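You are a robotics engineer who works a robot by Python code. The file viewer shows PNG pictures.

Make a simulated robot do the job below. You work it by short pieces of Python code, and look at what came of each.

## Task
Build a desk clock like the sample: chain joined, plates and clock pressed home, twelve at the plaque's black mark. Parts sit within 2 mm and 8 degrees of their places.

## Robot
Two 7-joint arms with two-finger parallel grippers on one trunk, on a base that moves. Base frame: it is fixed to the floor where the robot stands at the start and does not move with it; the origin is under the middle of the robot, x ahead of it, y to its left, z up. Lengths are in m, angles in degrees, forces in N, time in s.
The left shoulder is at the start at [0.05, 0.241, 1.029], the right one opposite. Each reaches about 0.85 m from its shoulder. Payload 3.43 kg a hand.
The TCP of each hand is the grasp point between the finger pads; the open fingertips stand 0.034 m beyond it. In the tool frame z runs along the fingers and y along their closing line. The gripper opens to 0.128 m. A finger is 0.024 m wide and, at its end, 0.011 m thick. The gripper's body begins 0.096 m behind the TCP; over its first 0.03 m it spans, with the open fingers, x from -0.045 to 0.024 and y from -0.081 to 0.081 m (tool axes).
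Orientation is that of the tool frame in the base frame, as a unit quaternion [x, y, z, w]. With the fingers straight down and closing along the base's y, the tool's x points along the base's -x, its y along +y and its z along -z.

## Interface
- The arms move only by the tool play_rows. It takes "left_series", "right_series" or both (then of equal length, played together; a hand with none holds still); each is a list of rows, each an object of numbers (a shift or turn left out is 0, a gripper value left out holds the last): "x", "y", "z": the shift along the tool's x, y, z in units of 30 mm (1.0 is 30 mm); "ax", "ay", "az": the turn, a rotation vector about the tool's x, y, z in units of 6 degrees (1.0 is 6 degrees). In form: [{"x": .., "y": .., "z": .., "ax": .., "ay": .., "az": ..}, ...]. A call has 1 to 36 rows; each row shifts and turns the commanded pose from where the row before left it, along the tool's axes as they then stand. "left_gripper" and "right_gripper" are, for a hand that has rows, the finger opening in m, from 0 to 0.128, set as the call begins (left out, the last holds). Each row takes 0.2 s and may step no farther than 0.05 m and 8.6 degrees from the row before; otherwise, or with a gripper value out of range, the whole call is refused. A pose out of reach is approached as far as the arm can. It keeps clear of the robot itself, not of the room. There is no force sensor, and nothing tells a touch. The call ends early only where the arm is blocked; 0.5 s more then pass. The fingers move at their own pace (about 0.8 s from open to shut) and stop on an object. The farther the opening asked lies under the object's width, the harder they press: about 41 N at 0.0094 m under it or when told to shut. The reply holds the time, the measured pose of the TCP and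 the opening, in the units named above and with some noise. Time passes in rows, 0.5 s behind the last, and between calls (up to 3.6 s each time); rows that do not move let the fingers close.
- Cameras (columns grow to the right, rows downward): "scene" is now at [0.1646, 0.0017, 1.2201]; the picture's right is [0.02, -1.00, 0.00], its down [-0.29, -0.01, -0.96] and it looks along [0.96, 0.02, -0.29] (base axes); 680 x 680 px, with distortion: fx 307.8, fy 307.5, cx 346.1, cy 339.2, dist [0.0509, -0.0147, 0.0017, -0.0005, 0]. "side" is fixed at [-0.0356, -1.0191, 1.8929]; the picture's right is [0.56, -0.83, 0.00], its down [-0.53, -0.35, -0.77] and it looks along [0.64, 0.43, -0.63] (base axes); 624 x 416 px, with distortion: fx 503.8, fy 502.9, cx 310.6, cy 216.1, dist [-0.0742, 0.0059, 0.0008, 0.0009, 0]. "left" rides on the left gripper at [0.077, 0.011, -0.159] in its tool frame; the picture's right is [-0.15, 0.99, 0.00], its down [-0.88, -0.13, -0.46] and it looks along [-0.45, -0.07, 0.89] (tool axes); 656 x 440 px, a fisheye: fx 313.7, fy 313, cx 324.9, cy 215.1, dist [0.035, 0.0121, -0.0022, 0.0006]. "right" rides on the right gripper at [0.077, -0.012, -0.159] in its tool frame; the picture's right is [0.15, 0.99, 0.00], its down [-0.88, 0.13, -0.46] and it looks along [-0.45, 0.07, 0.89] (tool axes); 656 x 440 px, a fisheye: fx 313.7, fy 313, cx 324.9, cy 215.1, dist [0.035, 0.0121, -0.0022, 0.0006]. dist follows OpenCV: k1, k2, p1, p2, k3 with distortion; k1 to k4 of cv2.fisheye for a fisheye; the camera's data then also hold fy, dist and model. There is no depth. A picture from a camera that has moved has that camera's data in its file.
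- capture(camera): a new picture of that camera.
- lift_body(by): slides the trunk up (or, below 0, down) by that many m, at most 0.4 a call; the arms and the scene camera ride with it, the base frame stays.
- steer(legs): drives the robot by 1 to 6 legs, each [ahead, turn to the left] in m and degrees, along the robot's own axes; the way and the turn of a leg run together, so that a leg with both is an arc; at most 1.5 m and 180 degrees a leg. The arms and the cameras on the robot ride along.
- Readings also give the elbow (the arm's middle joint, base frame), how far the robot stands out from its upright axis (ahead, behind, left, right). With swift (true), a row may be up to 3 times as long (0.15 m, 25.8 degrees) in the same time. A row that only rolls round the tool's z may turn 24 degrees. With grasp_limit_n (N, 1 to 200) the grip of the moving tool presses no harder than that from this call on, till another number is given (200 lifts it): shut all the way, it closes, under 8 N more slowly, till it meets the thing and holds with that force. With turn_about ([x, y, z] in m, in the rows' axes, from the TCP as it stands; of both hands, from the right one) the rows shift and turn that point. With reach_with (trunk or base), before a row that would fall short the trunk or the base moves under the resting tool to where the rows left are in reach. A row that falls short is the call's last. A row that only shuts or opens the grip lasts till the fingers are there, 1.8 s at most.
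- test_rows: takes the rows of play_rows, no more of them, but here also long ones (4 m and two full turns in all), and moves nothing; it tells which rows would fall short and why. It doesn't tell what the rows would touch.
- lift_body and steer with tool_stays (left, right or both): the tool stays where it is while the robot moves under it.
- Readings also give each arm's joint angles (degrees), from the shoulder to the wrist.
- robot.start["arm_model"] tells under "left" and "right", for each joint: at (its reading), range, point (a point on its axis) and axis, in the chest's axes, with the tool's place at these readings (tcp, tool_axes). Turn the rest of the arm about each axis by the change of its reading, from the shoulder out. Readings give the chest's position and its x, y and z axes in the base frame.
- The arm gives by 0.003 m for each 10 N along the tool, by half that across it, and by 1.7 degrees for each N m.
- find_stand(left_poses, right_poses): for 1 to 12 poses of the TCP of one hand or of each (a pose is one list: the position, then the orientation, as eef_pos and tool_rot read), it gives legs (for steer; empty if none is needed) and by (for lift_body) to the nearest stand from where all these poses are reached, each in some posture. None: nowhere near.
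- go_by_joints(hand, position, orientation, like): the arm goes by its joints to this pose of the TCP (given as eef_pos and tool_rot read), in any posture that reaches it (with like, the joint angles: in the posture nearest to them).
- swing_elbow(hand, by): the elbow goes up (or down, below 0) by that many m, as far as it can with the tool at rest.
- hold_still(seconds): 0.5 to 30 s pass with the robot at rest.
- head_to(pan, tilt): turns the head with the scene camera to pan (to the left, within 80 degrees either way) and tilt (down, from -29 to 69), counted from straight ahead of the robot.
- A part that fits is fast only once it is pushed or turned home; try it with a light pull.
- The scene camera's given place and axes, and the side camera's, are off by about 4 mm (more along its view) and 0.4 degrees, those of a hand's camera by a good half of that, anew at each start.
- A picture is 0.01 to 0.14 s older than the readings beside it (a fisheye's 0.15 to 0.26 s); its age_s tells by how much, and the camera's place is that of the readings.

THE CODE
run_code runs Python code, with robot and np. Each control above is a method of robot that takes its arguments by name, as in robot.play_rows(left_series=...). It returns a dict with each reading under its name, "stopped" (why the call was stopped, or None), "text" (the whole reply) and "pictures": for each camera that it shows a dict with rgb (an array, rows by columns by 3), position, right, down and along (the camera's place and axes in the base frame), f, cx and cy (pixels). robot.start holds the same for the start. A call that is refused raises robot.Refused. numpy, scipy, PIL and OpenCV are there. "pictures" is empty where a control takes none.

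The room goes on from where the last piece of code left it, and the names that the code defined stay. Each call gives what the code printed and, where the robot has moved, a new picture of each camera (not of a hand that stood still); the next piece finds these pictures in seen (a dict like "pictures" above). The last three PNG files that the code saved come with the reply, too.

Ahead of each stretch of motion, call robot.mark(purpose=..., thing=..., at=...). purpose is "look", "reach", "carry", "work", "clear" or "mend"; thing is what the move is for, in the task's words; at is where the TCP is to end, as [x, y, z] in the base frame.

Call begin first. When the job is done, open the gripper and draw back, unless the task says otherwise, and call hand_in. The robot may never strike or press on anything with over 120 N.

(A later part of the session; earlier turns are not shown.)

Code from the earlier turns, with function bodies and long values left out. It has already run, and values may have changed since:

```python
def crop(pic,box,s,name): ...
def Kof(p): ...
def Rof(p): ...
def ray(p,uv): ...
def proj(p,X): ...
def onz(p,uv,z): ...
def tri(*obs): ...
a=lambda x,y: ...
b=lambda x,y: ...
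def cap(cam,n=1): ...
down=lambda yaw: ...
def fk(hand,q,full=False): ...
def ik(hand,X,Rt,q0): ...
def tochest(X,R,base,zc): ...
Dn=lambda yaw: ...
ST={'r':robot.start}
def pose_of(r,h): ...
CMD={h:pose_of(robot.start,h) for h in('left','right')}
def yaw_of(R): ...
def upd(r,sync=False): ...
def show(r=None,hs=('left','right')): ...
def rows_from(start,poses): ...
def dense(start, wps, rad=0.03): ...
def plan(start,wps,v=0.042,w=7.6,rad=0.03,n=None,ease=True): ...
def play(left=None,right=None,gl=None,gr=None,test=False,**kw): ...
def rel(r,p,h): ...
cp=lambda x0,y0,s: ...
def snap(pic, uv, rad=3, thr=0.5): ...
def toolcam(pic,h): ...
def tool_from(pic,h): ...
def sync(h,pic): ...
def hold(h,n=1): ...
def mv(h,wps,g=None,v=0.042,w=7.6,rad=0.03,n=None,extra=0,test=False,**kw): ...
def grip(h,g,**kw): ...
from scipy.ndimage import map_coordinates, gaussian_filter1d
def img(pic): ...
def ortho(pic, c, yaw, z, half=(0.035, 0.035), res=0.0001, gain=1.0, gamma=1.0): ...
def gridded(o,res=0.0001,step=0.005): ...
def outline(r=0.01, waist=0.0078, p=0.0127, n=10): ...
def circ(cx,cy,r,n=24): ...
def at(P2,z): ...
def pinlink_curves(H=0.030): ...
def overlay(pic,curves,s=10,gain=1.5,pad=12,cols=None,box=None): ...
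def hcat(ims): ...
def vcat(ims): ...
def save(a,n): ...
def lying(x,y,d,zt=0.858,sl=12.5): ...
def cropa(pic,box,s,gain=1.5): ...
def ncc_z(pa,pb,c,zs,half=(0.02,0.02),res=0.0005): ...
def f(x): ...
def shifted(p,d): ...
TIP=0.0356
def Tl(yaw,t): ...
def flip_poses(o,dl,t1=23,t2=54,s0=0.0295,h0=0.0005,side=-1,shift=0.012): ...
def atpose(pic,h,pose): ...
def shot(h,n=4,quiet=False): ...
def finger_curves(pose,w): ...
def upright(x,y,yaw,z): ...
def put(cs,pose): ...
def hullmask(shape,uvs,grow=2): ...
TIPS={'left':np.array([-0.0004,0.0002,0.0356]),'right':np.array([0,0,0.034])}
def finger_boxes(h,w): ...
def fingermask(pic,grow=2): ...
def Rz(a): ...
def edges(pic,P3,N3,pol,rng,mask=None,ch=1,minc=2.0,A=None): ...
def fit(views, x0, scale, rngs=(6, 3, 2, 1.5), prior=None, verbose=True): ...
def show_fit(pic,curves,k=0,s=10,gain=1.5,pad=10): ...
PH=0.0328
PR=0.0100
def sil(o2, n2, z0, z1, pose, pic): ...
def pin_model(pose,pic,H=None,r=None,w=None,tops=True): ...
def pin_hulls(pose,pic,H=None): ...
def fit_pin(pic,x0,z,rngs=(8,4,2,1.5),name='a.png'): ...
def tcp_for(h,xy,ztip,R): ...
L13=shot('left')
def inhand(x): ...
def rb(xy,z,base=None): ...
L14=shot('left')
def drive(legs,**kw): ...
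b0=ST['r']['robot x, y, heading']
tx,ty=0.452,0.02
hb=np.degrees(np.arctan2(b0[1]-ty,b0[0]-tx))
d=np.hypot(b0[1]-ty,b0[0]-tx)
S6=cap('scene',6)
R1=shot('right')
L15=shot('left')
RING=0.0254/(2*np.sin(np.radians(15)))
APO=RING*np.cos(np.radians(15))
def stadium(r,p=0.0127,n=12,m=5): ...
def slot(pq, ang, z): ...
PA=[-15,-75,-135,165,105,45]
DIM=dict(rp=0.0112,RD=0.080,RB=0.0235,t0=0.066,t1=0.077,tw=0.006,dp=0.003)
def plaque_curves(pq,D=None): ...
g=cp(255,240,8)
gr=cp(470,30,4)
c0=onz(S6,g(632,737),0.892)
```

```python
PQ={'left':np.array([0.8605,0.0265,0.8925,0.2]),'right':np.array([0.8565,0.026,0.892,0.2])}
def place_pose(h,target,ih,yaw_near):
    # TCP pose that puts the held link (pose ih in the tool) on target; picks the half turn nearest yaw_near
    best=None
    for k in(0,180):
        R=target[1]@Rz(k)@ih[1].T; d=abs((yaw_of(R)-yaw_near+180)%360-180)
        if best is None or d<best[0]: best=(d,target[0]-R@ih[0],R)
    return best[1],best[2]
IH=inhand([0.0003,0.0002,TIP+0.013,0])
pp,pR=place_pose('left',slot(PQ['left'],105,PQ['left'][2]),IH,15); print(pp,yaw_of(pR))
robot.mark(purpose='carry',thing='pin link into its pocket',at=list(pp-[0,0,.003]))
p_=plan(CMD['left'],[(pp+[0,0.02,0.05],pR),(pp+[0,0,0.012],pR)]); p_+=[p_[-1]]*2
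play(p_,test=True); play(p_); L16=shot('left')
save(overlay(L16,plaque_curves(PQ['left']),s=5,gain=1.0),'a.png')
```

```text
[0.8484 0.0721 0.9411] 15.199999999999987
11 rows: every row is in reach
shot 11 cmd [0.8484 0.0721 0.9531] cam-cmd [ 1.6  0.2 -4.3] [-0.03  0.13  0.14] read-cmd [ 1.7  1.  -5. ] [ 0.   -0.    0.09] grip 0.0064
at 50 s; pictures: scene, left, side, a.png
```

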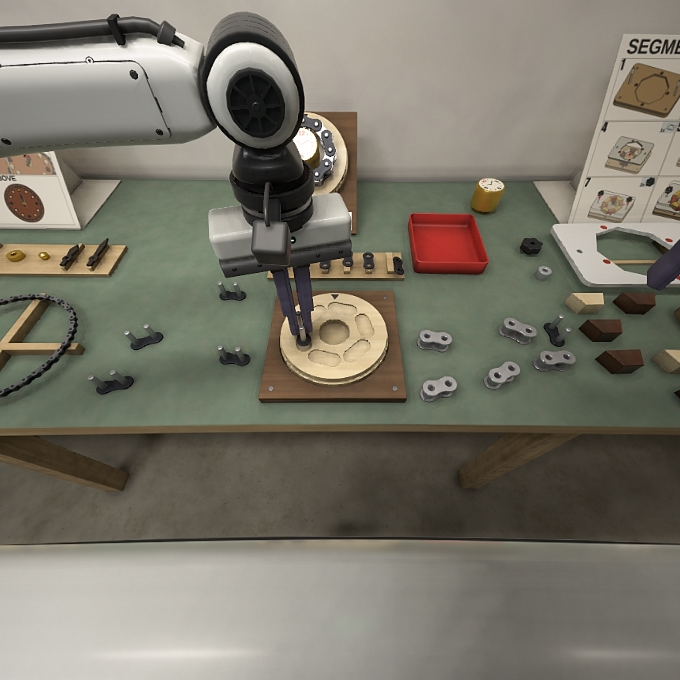

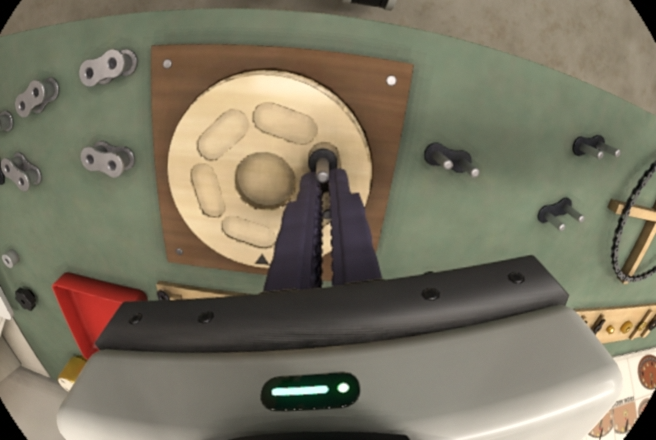

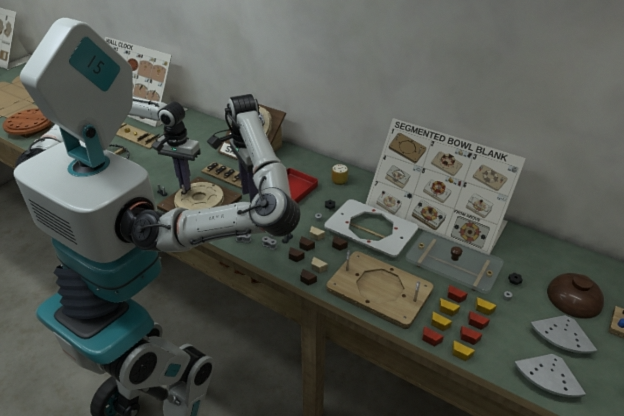

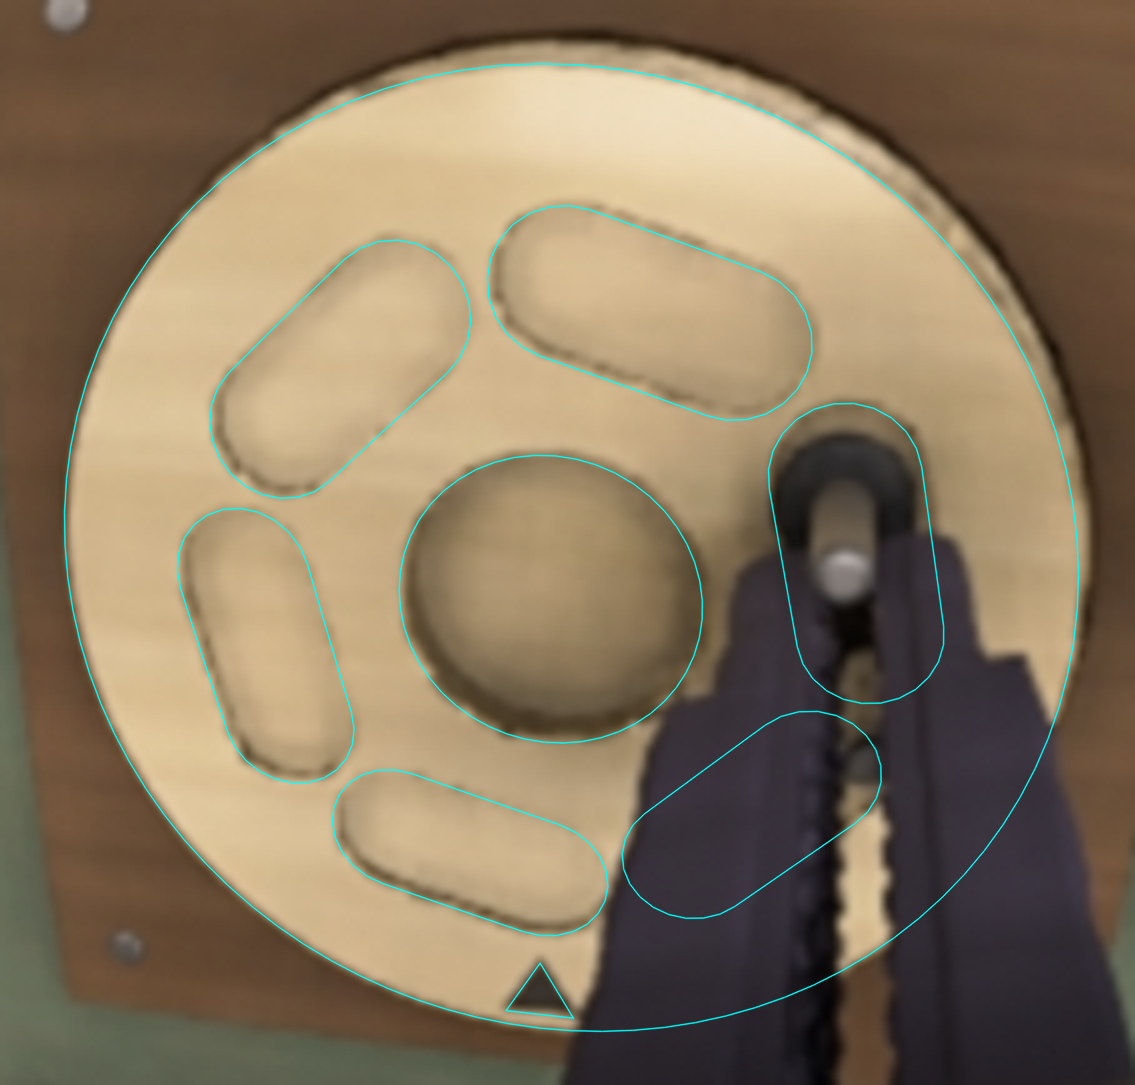

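```python
from scipy.ndimage import spline_filter
def edges(pic,P3,N3,pol,rng,mask=None,ch=1,minc=2.0):
    uv=proj(pic,P3); T3=np.cross(N3[:,3:],N3[:,:3]) if N3.shape[1]==6 else np.cross([0,0,1.],N3)
    tt=proj(pic,P3+T3*2e-4)-uv; tt/=np.linalg.norm(tt,axis=1)[:,None]; nn=np.c_[tt[:,1],-tt[:,0]]
    nn*=np.sign(((proj(pic,P3+N3[:,:3]*2e-4)-uv)*nn).sum(1))[:,None]
    key='_sp%s'%pic.get('ch',ch)
    if key not in pic: pic[key]=spline_filter(img(pic)[...,pic.get('ch',ch)].astype(float),3)
    A=pic[key]
    ds=np.arange(-rng-2.5,rng+2.51,0.25); pr=0
    for k in(-.8,0,.8):
        S=uv[:,None]+nn[:,None]*ds[None,:,None]+tt[:,None]*k; pr=pr+map_coordinates(A,[S[...,1],S[...,0]],order=3,mode='nearest',prefilter=False)/3
    g1=gaussian_filter1d(pr,2,axis=1,order=1)*4; sm=gaussian_filter1d(pr,3,axis=1,mode='nearest'); g2=np.gradient(np.gradient(sm,axis=1),axis=1)*16
    pol=np.broadcast_to(pol,(len(uv),))[:,None]; gr=np.where(pol==2,g2,np.where(pol==-2,-g2,np.where(pol==0,abs(g1),g1*pol)))
    inner=abs(ds)<=rng; gi=np.where(inner[None],gr,-1e9); j=gi.argmax(1); i=np.arange(len(j))
    a_,b_,c_=gr[i,j-1],gr[i,j],gr[i,j+1]; ok=(b_>=a_)&(b_>=c_)&(b_>minc)
    d=ds[j]+0.25*np.clip(.5*(a_-c_)/np.minimum(a_-2*b_+c_,-1e-9),-1,1); E=uv+nn*d[:,None]
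    H,W=A.shape; ok&=(uv[:,0]>3)&(uv[:,0]<W-4)&(uv[:,1]>3)&(uv[:,1]<H-4)
    if mask is not None:
        for Q in(uv,E):
            q=np.round(Q).astype(int); ok&=mask[np.clip(q[:,1],0,H-1),np.clip(q[:,0],0,W-1)]==0
    return E,nn,ok,b_
def plaque_model(pq,pic,D,pq0,pockets=range(6),bore=True):
    pose=upright(pq[0],pq[1],pq[3],pq[2]); Ps=[];Ns=[];po=[]
    def facing(P,N): d=pic['position']-P; return (d*N).sum(1)/np.linalg.norm(d,axis=1)
    def add(o2,n2,z,ps,pol,sel=None,ps0=None):
        P_=at(o2,z)@ps[1].T+ps[0];N_=at(n2,0)@ps[1].T
        if sel is not None:
            m=sel(facing(at(o2,0)@ps0[1].T+ps0[0],at(n2,0)@ps0[1].T)); P_,N_=P_[m],N_[m]
        Ps.append(P_);Ns.append(N_);po.append(np.full(len(P_),pol))
    pose0=upright(pq0[0],pq0[1],pq0[3],pq0[2])
    add(*circ(0,0,D['RD'],120),0,pose,-1)
    if bore: add(*circ(0,0,D['RB'],40),0,pose,1)
    V=np.array([[D['t0'],0],[D['t1'],-D['tw']],[D['t1'],D['tw']]])
    for i in range(3):
        a_,b_=V[i],V[(i+1)%3]; t=np.linspace(.25,.75,5)[:,None]; e=(b_-a_)/np.linalg.norm(b_-a_); add(a_+t*(b_-a_),np.tile([e[1],-e[0]],(5,1)),0,pose,1)
    for k in pockets: add(*stadium(D['rp']),-D['dp']/2,slot(pq,PA[k],pq[2]),2,lambda f:f<-0.12,slot(pq0,PA[k],pq0[2]))
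    return np.vstack(Ps),np.vstack(Ns),np.concatenate(po)
def heldmask(pic,curves_tool,grow=3):
    T=toolcam(pic,pic['h']); return fingermask(pic,3)|hullmask(pic['rgb'].shape[:2],[proj(T,np.vstack(curves_tool))],grow)
pics=[S6,R1,L15,L16]; pq0s=[np.array([0.8576,0.0265,0.892,0.2]),PQ['right'],PQ['left']+[.001,0,0,0],PQ['left']]
keys=['rp','RD','RB','t0','t1','tw']
DIM.update(rp=0.0108,RD=0.079,RB=0.0232,dp=0.003)
m16=heldmask(L16,put(pinlink_curves(PH),IH))
views=[(p,(lambda x,pic,i=i:plaque_model(x[4*i:4*i+4],pic,dict(DIM,**dict(zip(keys,x[16:]))),pq0s[i])),((lambda x,p:m16) if i==3 else None)) for i,p in enumerate(pics)]
x=fit(views,np.r_[np.concatenate(pq0s),[DIM[k] for k in keys]],[.001,.001,.001,1]*4+[.001]*6,rngs=(3,2,1.5,1.5))
print(x[:16].reshape(4,4),x[16:]*1000)
DIM.update(dict(zip(keys,x[16:])))
save(show_fit(L16,plaque_curves(x[12:16]),3,s=5,gain=1),'a.png')
```

```text
Traceback (most recent call last):
  File "code35", line 46, in <module>
    x=fit(views,np.r_[np.concatenate(pq0s),[DIM[k] for k in keys]],[.001,.001,.001,1]*4+[.001]*6,rngs=(3,2,1.5,1.5))
  File "code28", line 51, in fit
    s=least_squares(f,x/scale,loss='cauchy',f_scale=max(0.3,rng/6),diff_step=None,x_scale=1.0); x=s.x*scale
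  File "code28", line 48, in f
    out.append((((proj(pic,mf(y*scale,pic)[0])-E)*nn).sum(1))[ok])
                  ~~~~~~~~~~~~~~~~~~~~~~~~~~~~^~
ValueError: operands could not be broadcast together with shapes (270,2) (271,2)
at 50 s; pictures: none, as the robot has not moved
```

```python
def plaque_model(pq,pic,D,pq0,pockets=range(6),bore=True):
    pose=upright(pq[0],pq[1],pq[3],pq[2]); Ps=[];Ns=[];po=[]
    def add(o2,n2,z,ps,pol,ps0=None):
        P_=at(o2,z)@ps[1].T+ps[0];N_=at(n2,0)@ps[1].T
        if ps0 is not None:
            d=pic['position']-ps0[0]; m=(at(n2,0)@ps0[1].T)@d/np.linalg.norm(d)<-0.12; P_,N_=P_[m],N_[m]
        Ps.append(P_);Ns.append(N_);po.append(np.full(len(P_),pol))
    add(*circ(0,0,D['RD'],120),0,pose,-1)
    if bore: add(*circ(0,0,D['RB'],40),0,pose,1)
    V=np.array([[D['t0'],0],[D['t1'],-D['tw']],[D['t1'],D['tw']]])
    for i in range(3):
        a_,b_=V[i],V[(i+1)%3]; t=np.linspace(.25,.75,5)[:,None]; e=(b_-a_)/np.linalg.norm(b_-a_); add(a_+t*(b_-a_),np.tile([e[1],-e[0]],(5,1)),0,pose,1)
    for k in pockets: add(*stadium(D['rp']),-D['dp']/2,slot(pq,PA[k],pq[2]),2,slot(pq0,PA[k],pq0[2]))
    return np.vstack(Ps),np.vstack(Ns),np.concatenate(po)
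x=fit(views,np.r_[np.concatenate(pq0s),[DIM[k] for k in keys]],[.001,.001,.001,1]*4+[.001]*6,rngs=(3,2,1.5,1.5))
print(x[:16].reshape(4,4),x[16:]*1000)
DIM.update(dict(zip(keys,x[16:])))
save(show_fit(L16,plaque_curves(x[12:16]),3,s=5,gain=1),'a.png'); save(show_fit(S6,plaque_curves(x[0:4]),0,s=9,gain=1),'b.png')
```

```text
fit [ 0.8592  0.0267  0.8912  0.1333  0.8585  0.0277  0.8899  0.574   0.8603  0.0277  0.8933 -0.1024  0.86    0.0271  0.8939  0.0219  0.0104  0.0792
  0.0235  0.0642  0.0757  0.0065] n 959 medres 0.12 sd [0.0002 0.     0.0002 0.0677 0.0001 0.0002 0.0002 0.0665 0.0001 0.0002 0.0002 0.0807 0.0001 0.0001 0.0001 0.0921 0.     0.     0.0001 0.0005 0.0001
 0.0003]
[[ 0.8592  0.0267  0.8912  0.1333]
 [ 0.8585  0.0277  0.8899  0.574 ]
 [ 0.8603  0.0277  0.8933 -0.1024]
 [ 0.86    0.0271  0.8939  0.0219]] [10.4513 79.2145 23.5237 64.1837 75.7426  6.4737]
at 50 s; pictures: a.png, b.png
```

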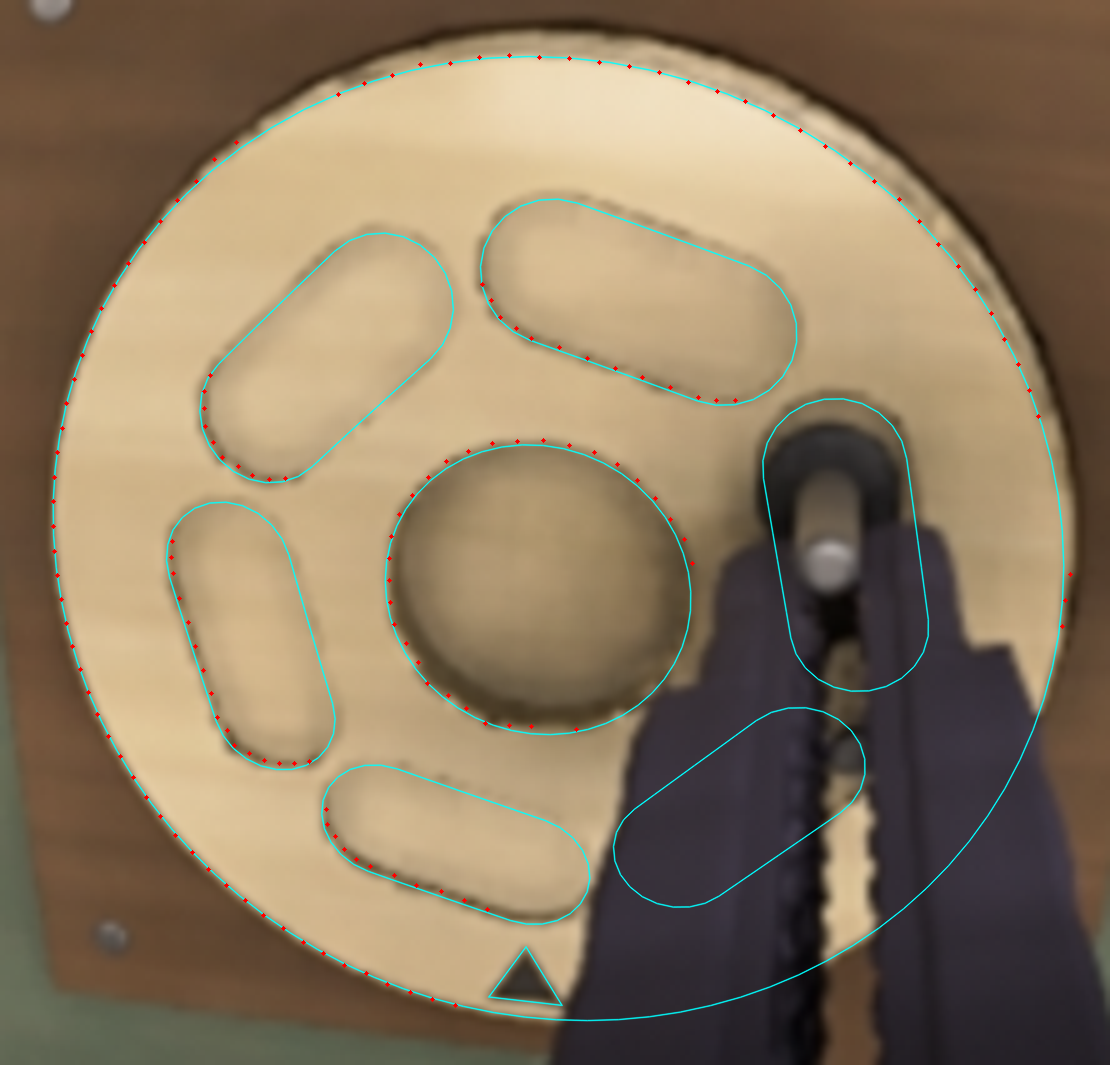

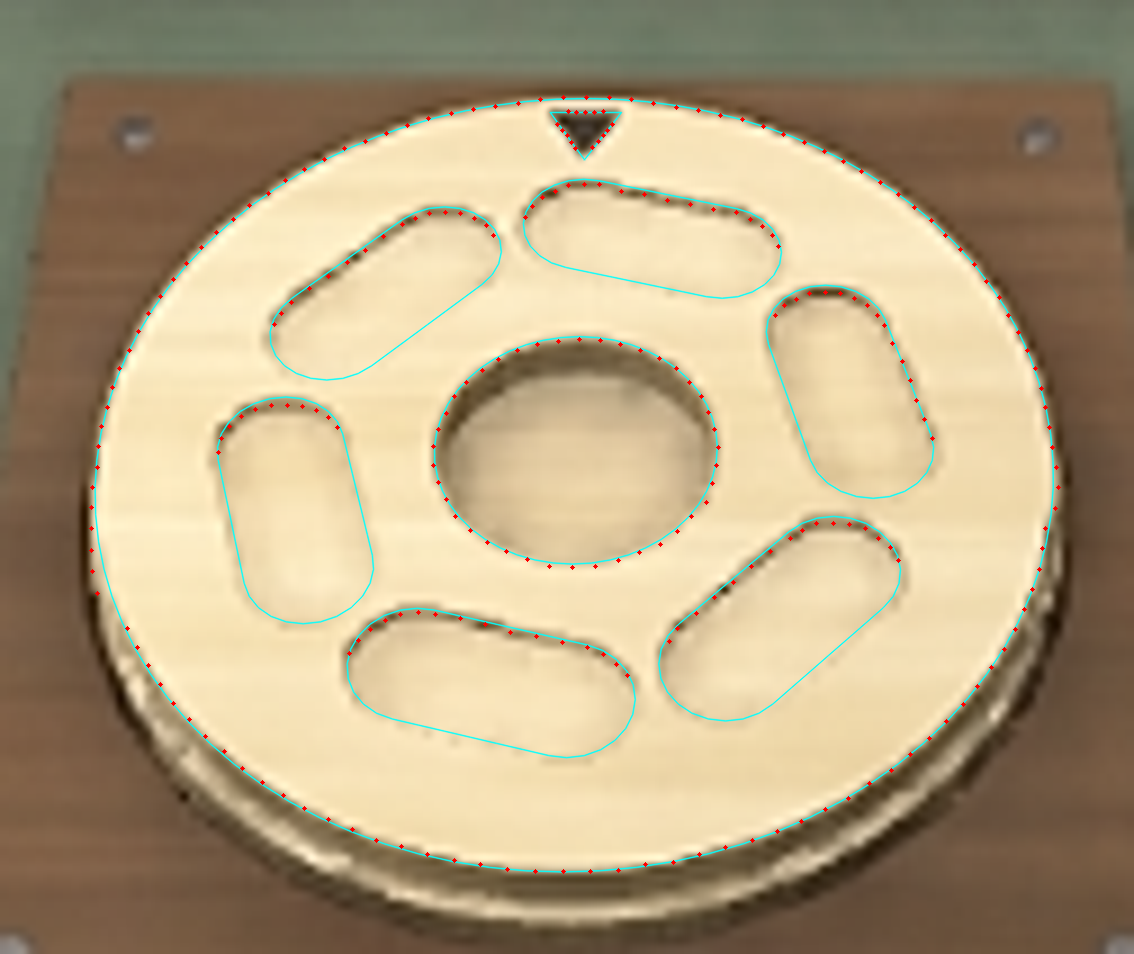

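```python
def finger_boxes(h,w):
    t=TIPS[h]; out=[]
    for s in(-1,1):
        for z0,z1,th0,th1 in((0,-0.03,.0105,.012),(-0.028,-0.125,.017,.0175)):
            out.append(np.array([[t[0]+sx*0.0118,t[1]+s*(w/2+d*th),t[2]+z] for sx in(-1,1) for d in(0,1) for z,th in((z0,th0),(z1,th1))]))
    return out
def plaque_model(pq,pic,D,pq0,pockets=range(6),bore=True):
    pose=upright(pq[0],pq[1],pq[3],pq[2]); Ps=[];Ns=[];po=[]
    def add(o2,n2,z,ps,pol,ps0=None,sg=1):
        P_=at(o2,z)@ps[1].T+ps[0];N_=at(n2,0)@ps[1].T
        if ps0 is not None:
            d=pic['position']-ps0[0]; f=(at(n2,0)@ps0[1].T)@d/np.linalg.norm(d); m=f<-0.10 if sg>0 else f>-0.02; P_,N_=P_[m],N_[m]
        Ps.append(P_);Ns.append(N_);po.append(np.full(len(P_),pol))
    add(*circ(0,0,D['RD'],120),0,pose,-1)
    if bore: add(*circ(0,0,D['RB'],40),0,pose,1)
    V=np.array([[D['t0'],0],[D['t1'],-D['tw']],[D['t1'],D['tw']]])
    for i in range(3):
        a_,b_=V[i],V[(i+1)%3]; t=np.linspace(.25,.75,5)[:,None]; e=(b_-a_)/np.linalg.norm(b_-a_); add(a_+t*(b_-a_),np.tile([e[1],-e[0]],(5,1)),0,pose,1)
    for k in pockets:
        add(*stadium(D['rp']),-D['dp']/2,slot(pq,PA[k],pq[2]),2,slot(pq0,PA[k],pq0[2]))
        add(*stadium(D['rn']),0,slot(pq,PA[k],pq[2]),2,slot(pq0,PA[k],pq0[2]),-1)
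    return np.vstack(Ps),np.vstack(Ns),np.concatenate(po)
DIM['rn']=0.011; keys=['rp','RD','RB','t0','t1','tw','rn','dp']
m16=heldmask(L16,put(pinlink_curves(PH),IH),2)
pq0s=list(x[:16].reshape(4,4))
views=[(p,(lambda x,pic,i=i:plaque_model(x[4*i:4*i+4],pic,dict(DIM,**dict(zip(keys,x[16:]))),pq0s[i])),((lambda x,p:m16) if i==3 else None)) for i,p in enumerate(pics)]
x=fit(views,np.r_[np.concatenate(pq0s),[DIM[k] for k in keys]],[.001,.001,.001,1]*4+[.001]*8,rngs=(1.5,1.5,1.2),verbose=False)
print(x[:16].reshape(4,4),x[16:]*1000)
DIM.update(dict(zip(keys,x[16:]))); XQ=x[:16].reshape(4,4)
save(show_fit(L16,plaque_curves(x[12:16]),3,s=5,gain=1),'a.png')
def fit_held_pin(pic,z,x0=(0.0003,0.0002),name='b.png'):
    T=toolcam(pic,pic['h']); fm=fingermask(pic,1); ps=lambda x:inhand([x[0],x[1],z,0])
    x=fit([(T,lambda x,p:pin_model(ps(x),p,r=x[2]),lambda x,p:fm|hullmask(fm.shape,pin_hulls(ps(x),p),1))],list(x0)+[PR],[.001,.001,.001],(3,2,1.5))
    if name: save(show_fit(T,put(pinlink_curves(PH),ps(x))),name)
    return x
for p in(L13,L14,L16): xi=fit_held_pin(p,TIP+0.013)
```

```text
[[0.8588 0.0266 0.8918 0.161 ]
 [0.8582 0.0273 0.8905 0.5504]
 [0.8601 0.0279 0.8937 0.055 ]
 [0.8598 0.0272 0.8942 0.128 ]] [10.5156 79.0969 23.5482 64.5416 75.648   6.6427 10.5231  3.3573]
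fit [0.0005 0.0001 0.01  ] n 29 medres 0.14 sd [0.0001 0.0001 0.0001]
fit [ 0.0004 -0.      0.0099] n 29 medres 0.07 sd [0. 0. 0.]
fit [0.0004 0.0002 0.01  ] n 28 medres 0.13 sd [0.0001 0.0001 0.0001]
at 50 s; pictures: a.png, b.png
```

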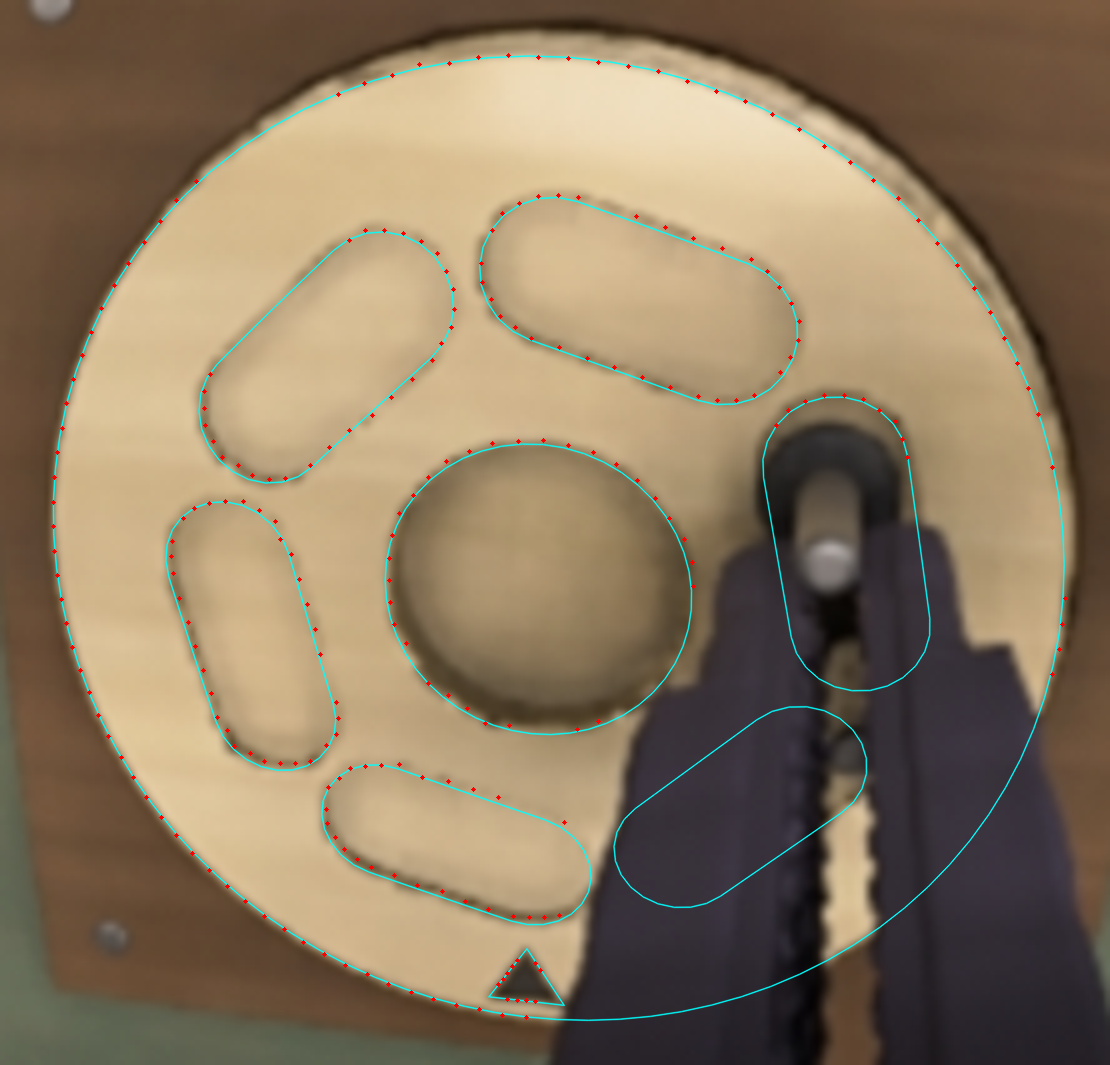

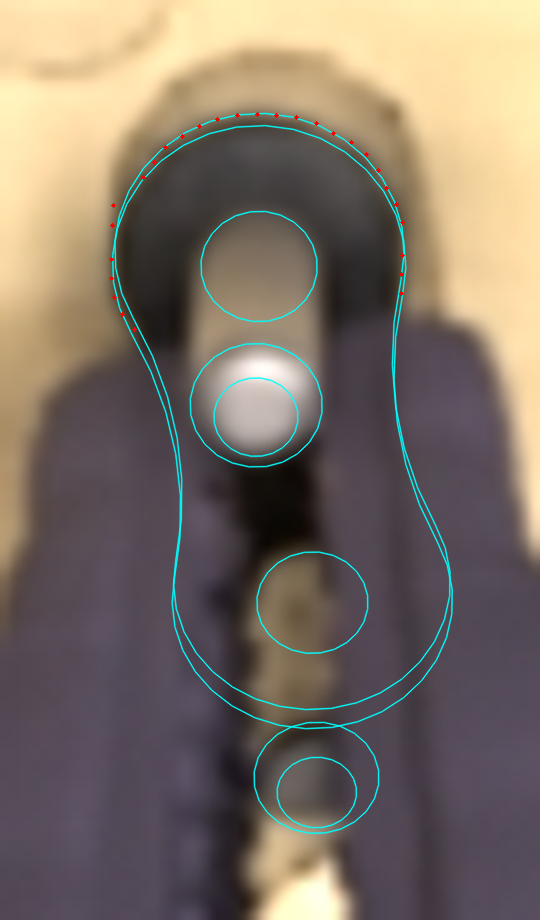

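```python
PQ0=np.array([0.858,0.027,0.892,0.0])
def moved(pic,M,t):
    q=dict(pic); q['position']=M@pic['position']+t; q['right'],q['down'],q['along']=(M@Rof(pic)).T; return q
def regT(pq):
    M=Rz(PQ0[3]-pq[3]); return M,PQ0[:3]-M@pq[:3]
def reg(pic,pq): return moved(pic,*regT(pq))
def fit_plaque(pic,pq0,mask=None,pockets=range(6),bore=True,rngs=(4,2,1.5,1.2),name=None,verbose=False,s=4):
    pq0=np.array(pq0,float)
    x=fit([(pic,lambda x,p:plaque_model(x,p,DIM,pq0,pockets,bore),(lambda x,p:mask) if mask is not None else None)],pq0,[.001,.001,.001,1],rngs,verbose=verbose)
    if name: save(show_fit(pic,plaque_curves(x),0,s=s,gain=1),name)
    return x
def handmask(pic,h,pose,w,extra=(),grow=2):
    cs=[b_@pose[1].T+pose[0] for b_ in finger_boxes(h,w)]+list(extra)
    return hullmask(pic['rgb'].shape[:2],[proj(pic,c) for c in cs],grow)
S7=cap('scene',6); R2=shot('right',6)
M,t=regT(XQ[3]); hp=(M@CMD['left'][0]+t,M@CMD['left'][1])   # left hand in the plaque's frame
def link_of(hp,ih): return hp[0]+hp[1]@ih[0],hp[1]@ih[1]
lk=link_of(hp,inhand([0.0004,0.0002,TIP+0.013,0])); print(lk[0],slot(PQ0,105,.892)[0])
regs=[]
for p,q0 in((S7,XQ[0]),(R2,XQ[1])):
    m=handmask(reg(p,q0),'left',hp,0.0064,[np.vstack(put(pinlink_curves(PH),lk))],3)
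    q=fit_plaque(p,q0,m,rngs=(2,1.5,1.2)); print(q); regs.append(reg(p,q))
save(hcat([overlay(p,put(pinlink_curves(PH),lk)+finger_curves(hp,.0064),s=14,gain=1.3,pad=8) for p in regs]),'a.png')
```

```text
shot 12 cmd [ 0.7713 -0.2836  1.1007] cam-cmd [1.8 1.1 0.2] [ 0.11 -0.   -0.38] read-cmd [ 1.5  0.9 -0.1] [ 0.22 -0.03 -0.33] grip 0.0499
[0.8463 0.0721 0.9023] [0.8457 0.0728 0.892 ]
[0.8592 0.0265 0.8911 0.1672]
[0.8584 0.0274 0.8905 0.4976]
at 50 s; pictures: a.png
```

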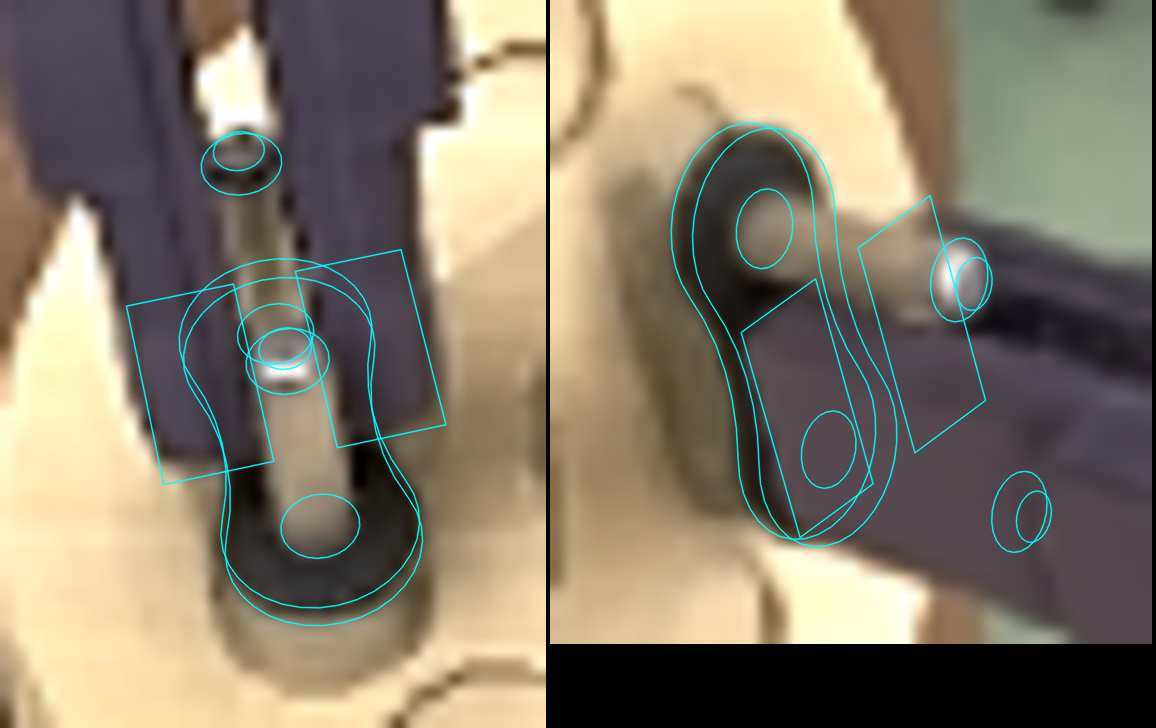

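```python
L16r=reg(L16,XQ[3])
def joint_pin(pics,hp,h,w,x0,rngs=(2,1.5,1.2),name='a.png'):
    ps=lambda x:link_of(hp,inhand([x[0],x[1],x[2],0]))
    views=[]
    for p in pics:
        fm=handmask(p,h,hp,w,grow=1)
        views.append((p,lambda x,p:pin_model(ps(x),p),lambda x,p,fm=fm:fm|hullmask(fm.shape,pin_hulls(ps(x),p),1)))
    x=fit(views,x0,[.001]*3,rngs)
    if name: save(hcat([show_fit(p,put(pinlink_curves(PH),ps(x)),i,s=10,gain=1.3,pad=6) for i,p in enumerate(pics)]),name)
    return x
for ps_ in([L16r,regs[0]],[L16r,regs[1]],[L16r]+regs): xi=joint_pin(ps_,hp,'left',0.0064,[0.0004,0.0002,TIP+0.013])
```

```text
fit [0.0008 0.0003 0.047 ] n 56 medres 0.11 sd [0.0001 0.     0.0002]
fit [0.0003 0.0002 0.0486] n 70 medres 0.14 sd [0.0001 0.0001 0.0001]
fit [0.0003 0.0002 0.0484] n 98 medres 0.16 sd [0.0001 0.0001 0.0001]
at 50 s; pictures: a.png
```

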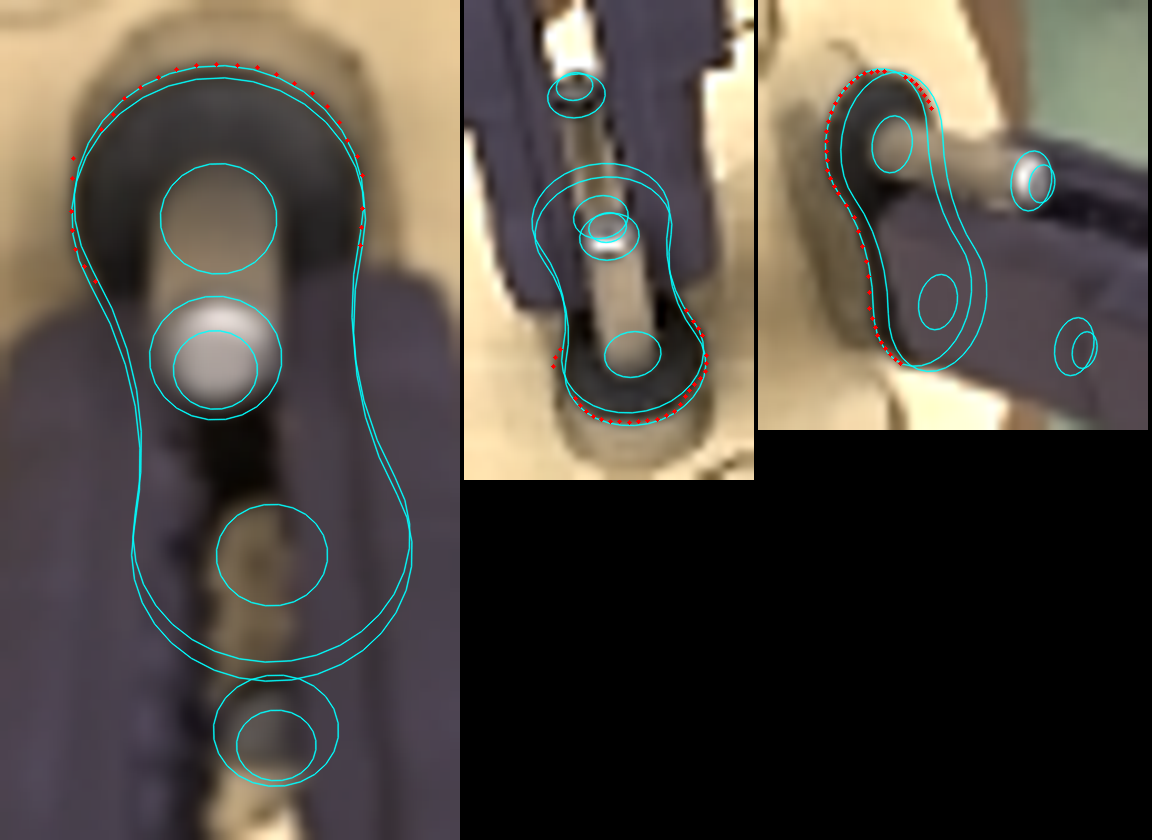

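```python
IH=inhand([0.0004,0.0002,0.0483,0]); PQ['left']=XQ[3].copy()
def link_err(pq,ang,h,ih):
    lk=link_of(CMD[h],ih); sl=slot(pq,ang,pq[2]); d=sl[1].T@(lk[0]-sl[0])*1000
    a_=np.degrees(np.arctan2(*(sl[1].T@lk[1][:,0])[1::-1])); a_=(a_+90)%180-90
    print('  link vs place: along %.2f, inward %.2f, up %.2f mm, turn %.2f'%(*d,a_)); return d,a_
pp,pR=place_pose('left',slot(PQ['left'],105,PQ['left'][2]),IH,15)
mv('left',[(pp+[0,0,0.0015],pR)],v=0.005,extra=2); L17=shot('left')
q=fit_plaque(L17,PQ['left'],heldmask(L17,put(pinlink_curves(PH),IH),2),rngs=(2,1.5,1.2),name='a.png'); print(q,(q-PQ['left'])*[1000,1000,1000,1]); link_err(q,105,'left',IH)
```

```text
shot 13 cmd [0.8479 0.0728 0.944 ] cam-cmd [ 1.8  1.3 -2.4] [0.13 0.08 0.19] read-cmd [ 2.2  0.5 -3.2] [ 0.02 -0.11  0.16] grip 0.0064
[0.8599 0.0273 0.8927 0.0002] [ 0.1473  0.1341 -1.4574 -0.1277]
  link vs place: along 0.28, inward 0.09, up 2.96 mm, turn 0.13
at 51 s; pictures: scene, left, side, a.png
```

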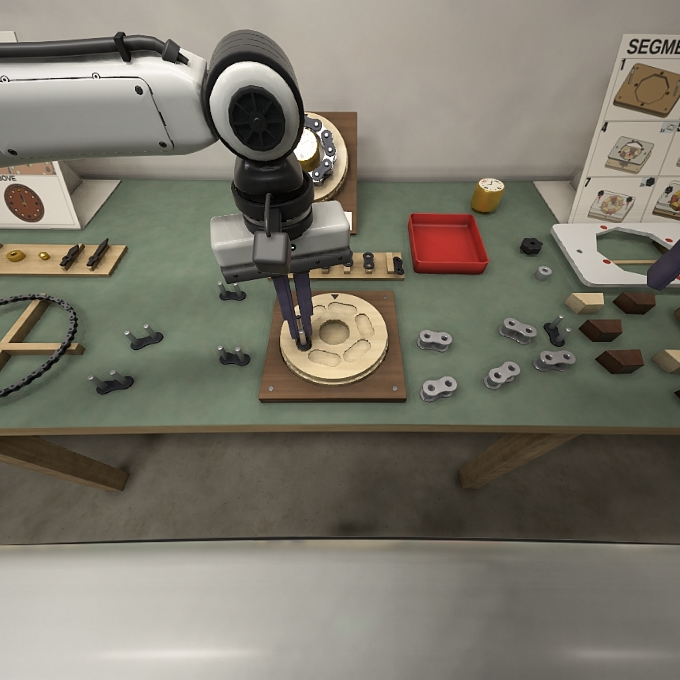

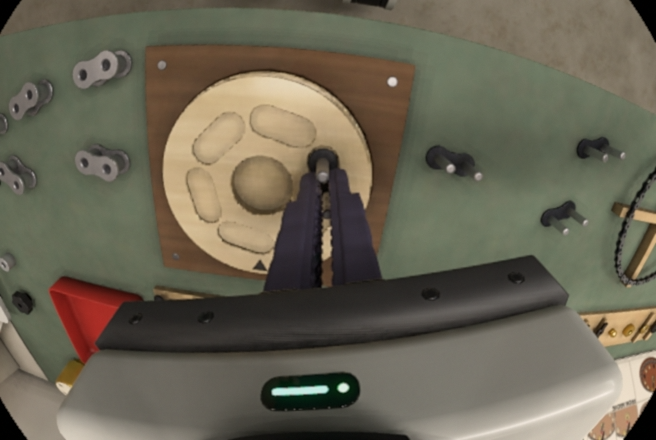

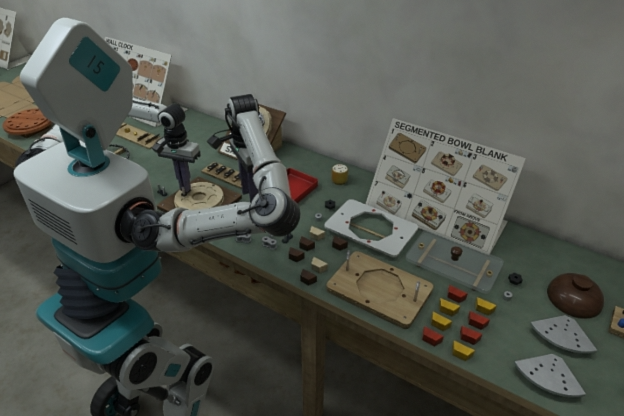

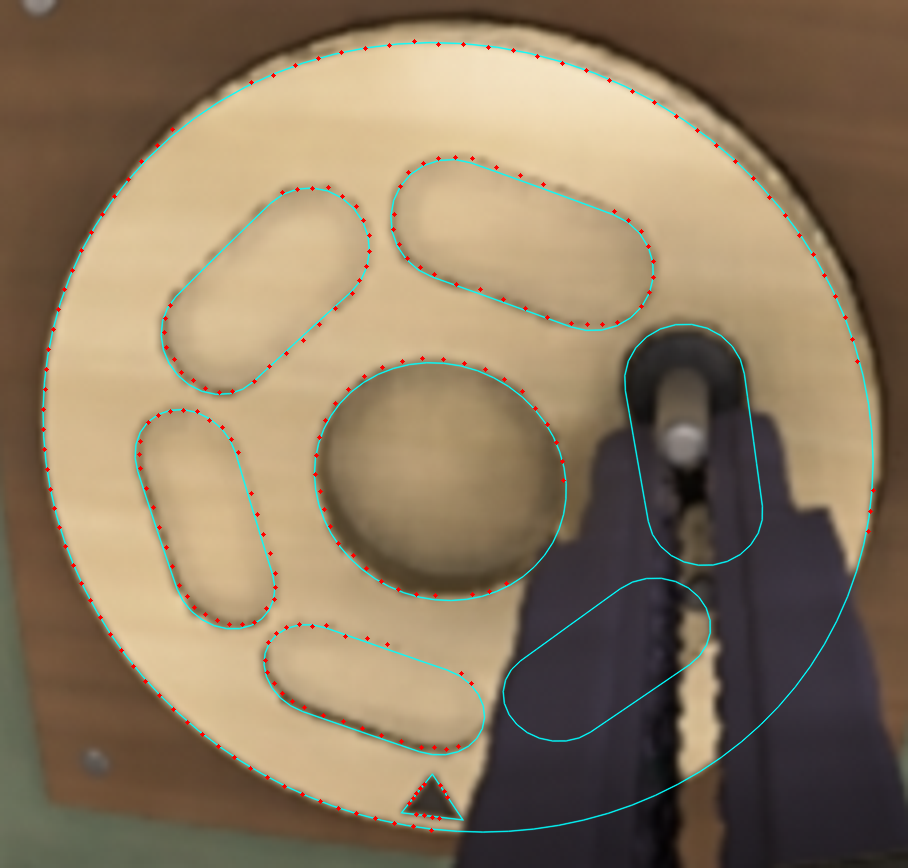

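```python
PQ['left']=q.copy()
pp,pR=place_pose('left',slot(q,105,q[2]),IH,15)
mv('left',[(pp+[0,0,0.001],pR),(pp+[0,0,-0.0043],pR)],v=0.004,rad=0.0005,extra=2); L18=shot('left')
q=fit_plaque(L18,PQ['left'],heldmask(L18,put(pinlink_curves(PH),IH),2),rngs=(2,1.5,1.2)); print(q,(q-PQ['left'])*[1000,1000,1000,1]); link_err(q,105,'left',IH)
xi=fit_held_pin(L18,0.0483)
S8=cap('scene',4); crop(S8,(280,315,330,365),16,'a.png')
```

```text
shot 14 cmd [0.8481 0.073  0.9367] cam-cmd [ 1.1 -0.4 -1.3] [-0.2   0.08  0.23] read-cmd [ 1.9  0.5 -2.7] [-0.11 -0.01  0.29] grip 0.0064
[ 0.8596  0.0273  0.8907 -0.3398] [-0.3115  0.0166 -1.9983 -0.34  ]
  link vs place: along -0.02, inward 0.10, up -2.30 mm, turn 0.34
fit [0.0001 0.0005 0.0107] n 27 medres 0.17 sd [0.0001 0.0001 0.0001]
at 52 s; pictures: scene, left, side, b.png, a.png
```

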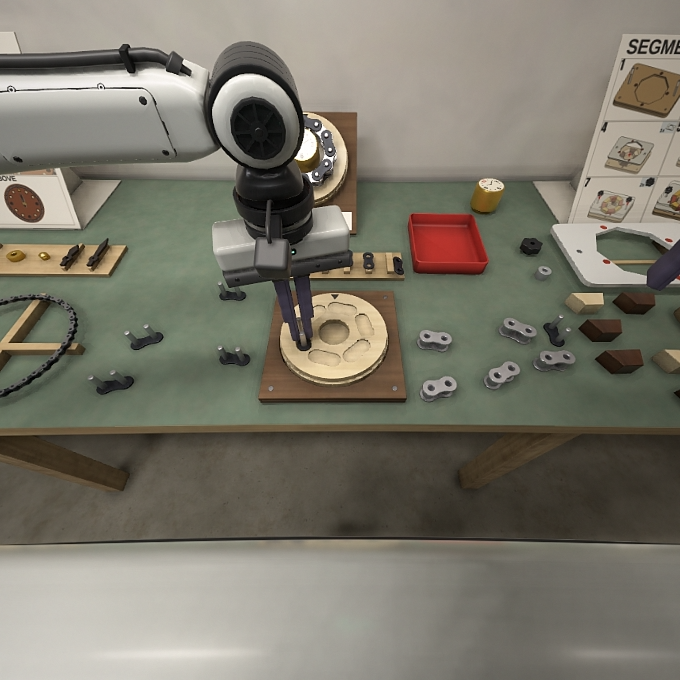

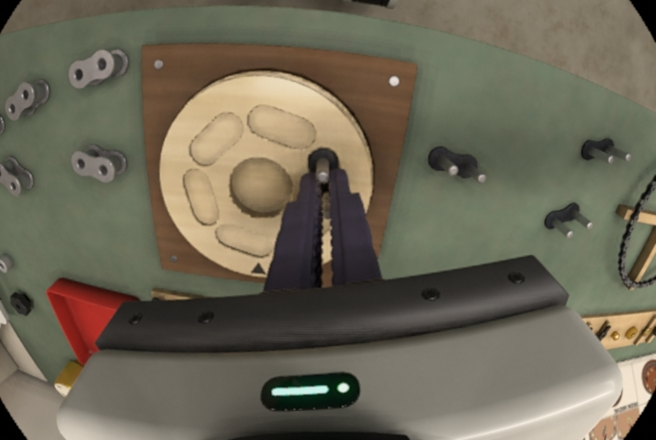

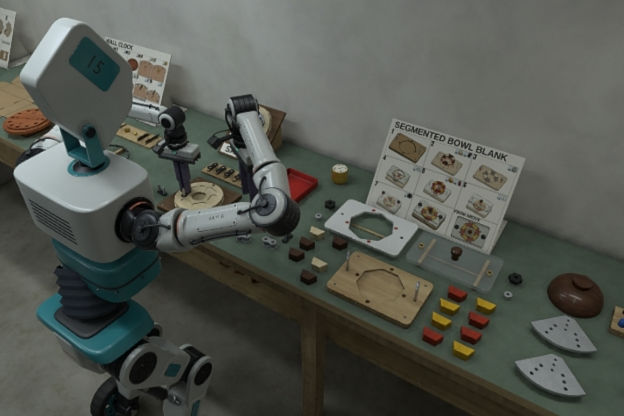

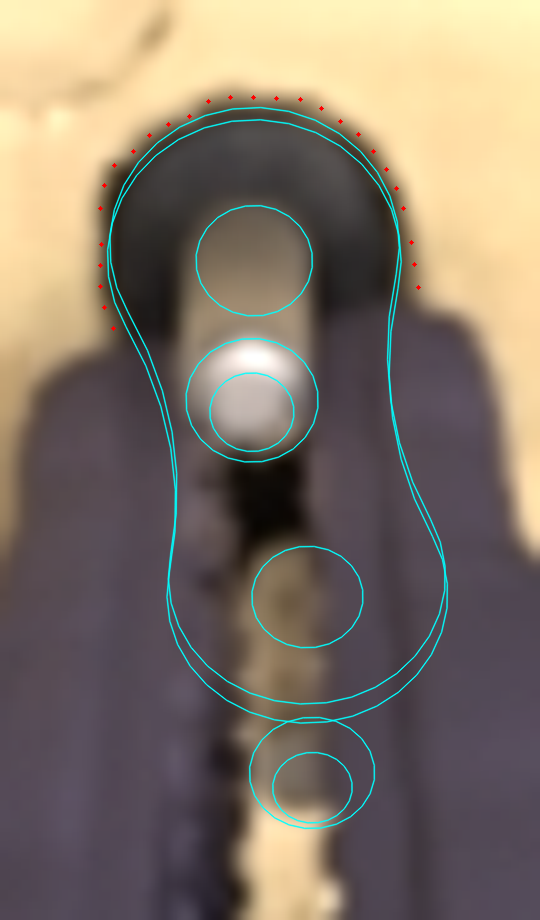

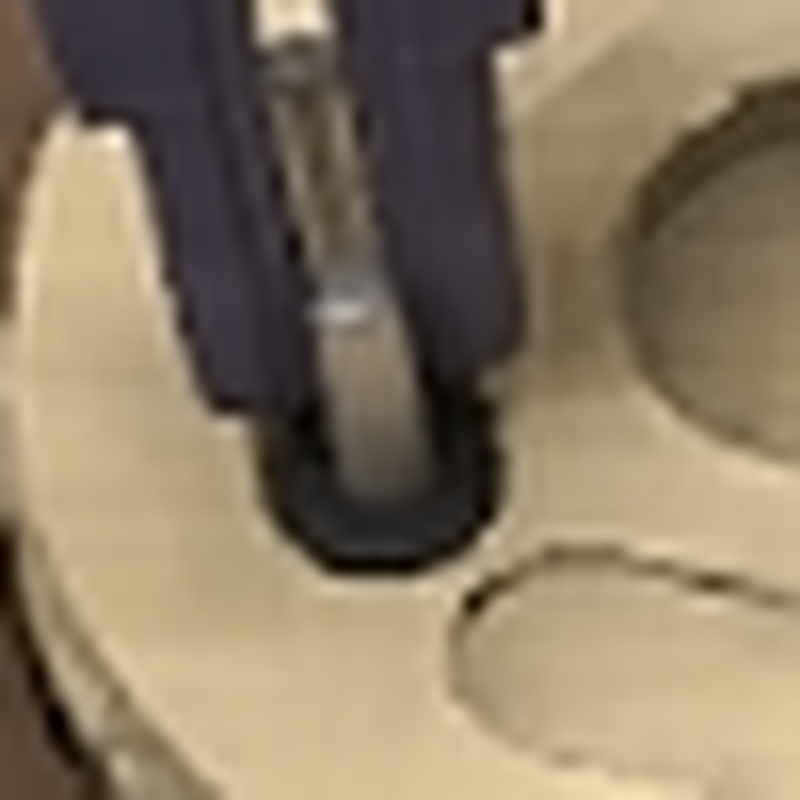

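```python
S6r=reg(S6,XQ[0]); L18r=reg(L18,q); R1r=reg(R1,XQ[1])
def fit_pin_multi(pics,x0,rngs=(4,2,1.5,1.2),name=None,freez=True):
    ps=lambda x:upright(x[0],x[1],x[2],x[3] if freez else x0[3]); views=[]
    for p in pics:
        fm=fingermask(p) if 'h' in p else np.zeros(p['rgb'].shape[:2],np.uint8)
        views.append((p,lambda x,p:pin_model(ps(x),p),lambda x,p,fm=fm:fm|hullmask(fm.shape,pin_hulls(ps(x),p),1)))
    x=fit(views,x0 if freez else x0[:3],[.001,.001,2,.001][:4 if freez else 3],rngs)
    im=hcat([show_fit(p,put(pinlink_curves(PH),ps(x)),i,s=6,gain=1.3,pad=6) for i,p in enumerate(pics)])
    return x,im
PINS={};ims=[]
for k,u1,u2,pics_ in [('A',(92,377),(113,371),[S6r,L16r]),('B',(127,332),(146,326),[S6r,L16r]),('C',(220,285),(236,285),[S6r,R1r]),('D',(220,347),(238,348),[S6r,L16r]),('E',(561,317),(568,330),[S6r,R1r])]:
    a1,a2=[onz(S6r,snap(S6r,u),0.859+.031) for u in(u1,u2)]; c=(a1+a2)/2; yw=np.degrees(np.arctan2(*(a2-a1)[1::-1])); print(k,c,yw,np.linalg.norm(a1-a2))
    PINS[k],im=fit_pin_multi(pics_,[c[0],c[1],yw,0.858]); ims.append(im)
save(vcat([hcat(ims[:3]),hcat(ims[3:])]),'a.png')
```

```text
A [0.7869 0.3337 0.89  ] -73.72308414789532 0.025346126510437703
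fit [  0.7865   0.3323 -74.3469   0.8597] n 96 medres 0.27 sd [0.0001 0.0005 0.575  0.0005]
B [0.8628 0.3185 0.89  ] -61.426446201727714 0.02557136353695448
fit [  0.8617   0.3173 -62.9653   0.8601] n 114 medres 0.33 sd [0.0004 0.0008 0.7944 0.0009]
C [0.9586 0.2076 0.89  ] -93.46918588457895 0.0258514192106052
fit [  0.9591   0.2076 -92.6197   0.8591] n 101 medres 0.09 sd [0.0001 0.0001 0.2343 0.0001]
D [0.8289 0.1771 0.89  ] -95.83856221700414 0.025372310534387668
fit [  0.8281   0.1762 -96.1564   0.8605] n 111 medres 0.15 sd [0.0001 0.0001 0.1981 0.0003]
E [ 0.8745 -0.319   0.89  ] -179.80369763402302 0.024630133719446588
fit [   0.8764   -0.3208 -179.1074    0.8581] n 116 medres 0.12 sd [0.0001 0.0001 0.1992 0.0001]
at 52 s; pictures: a.png
```

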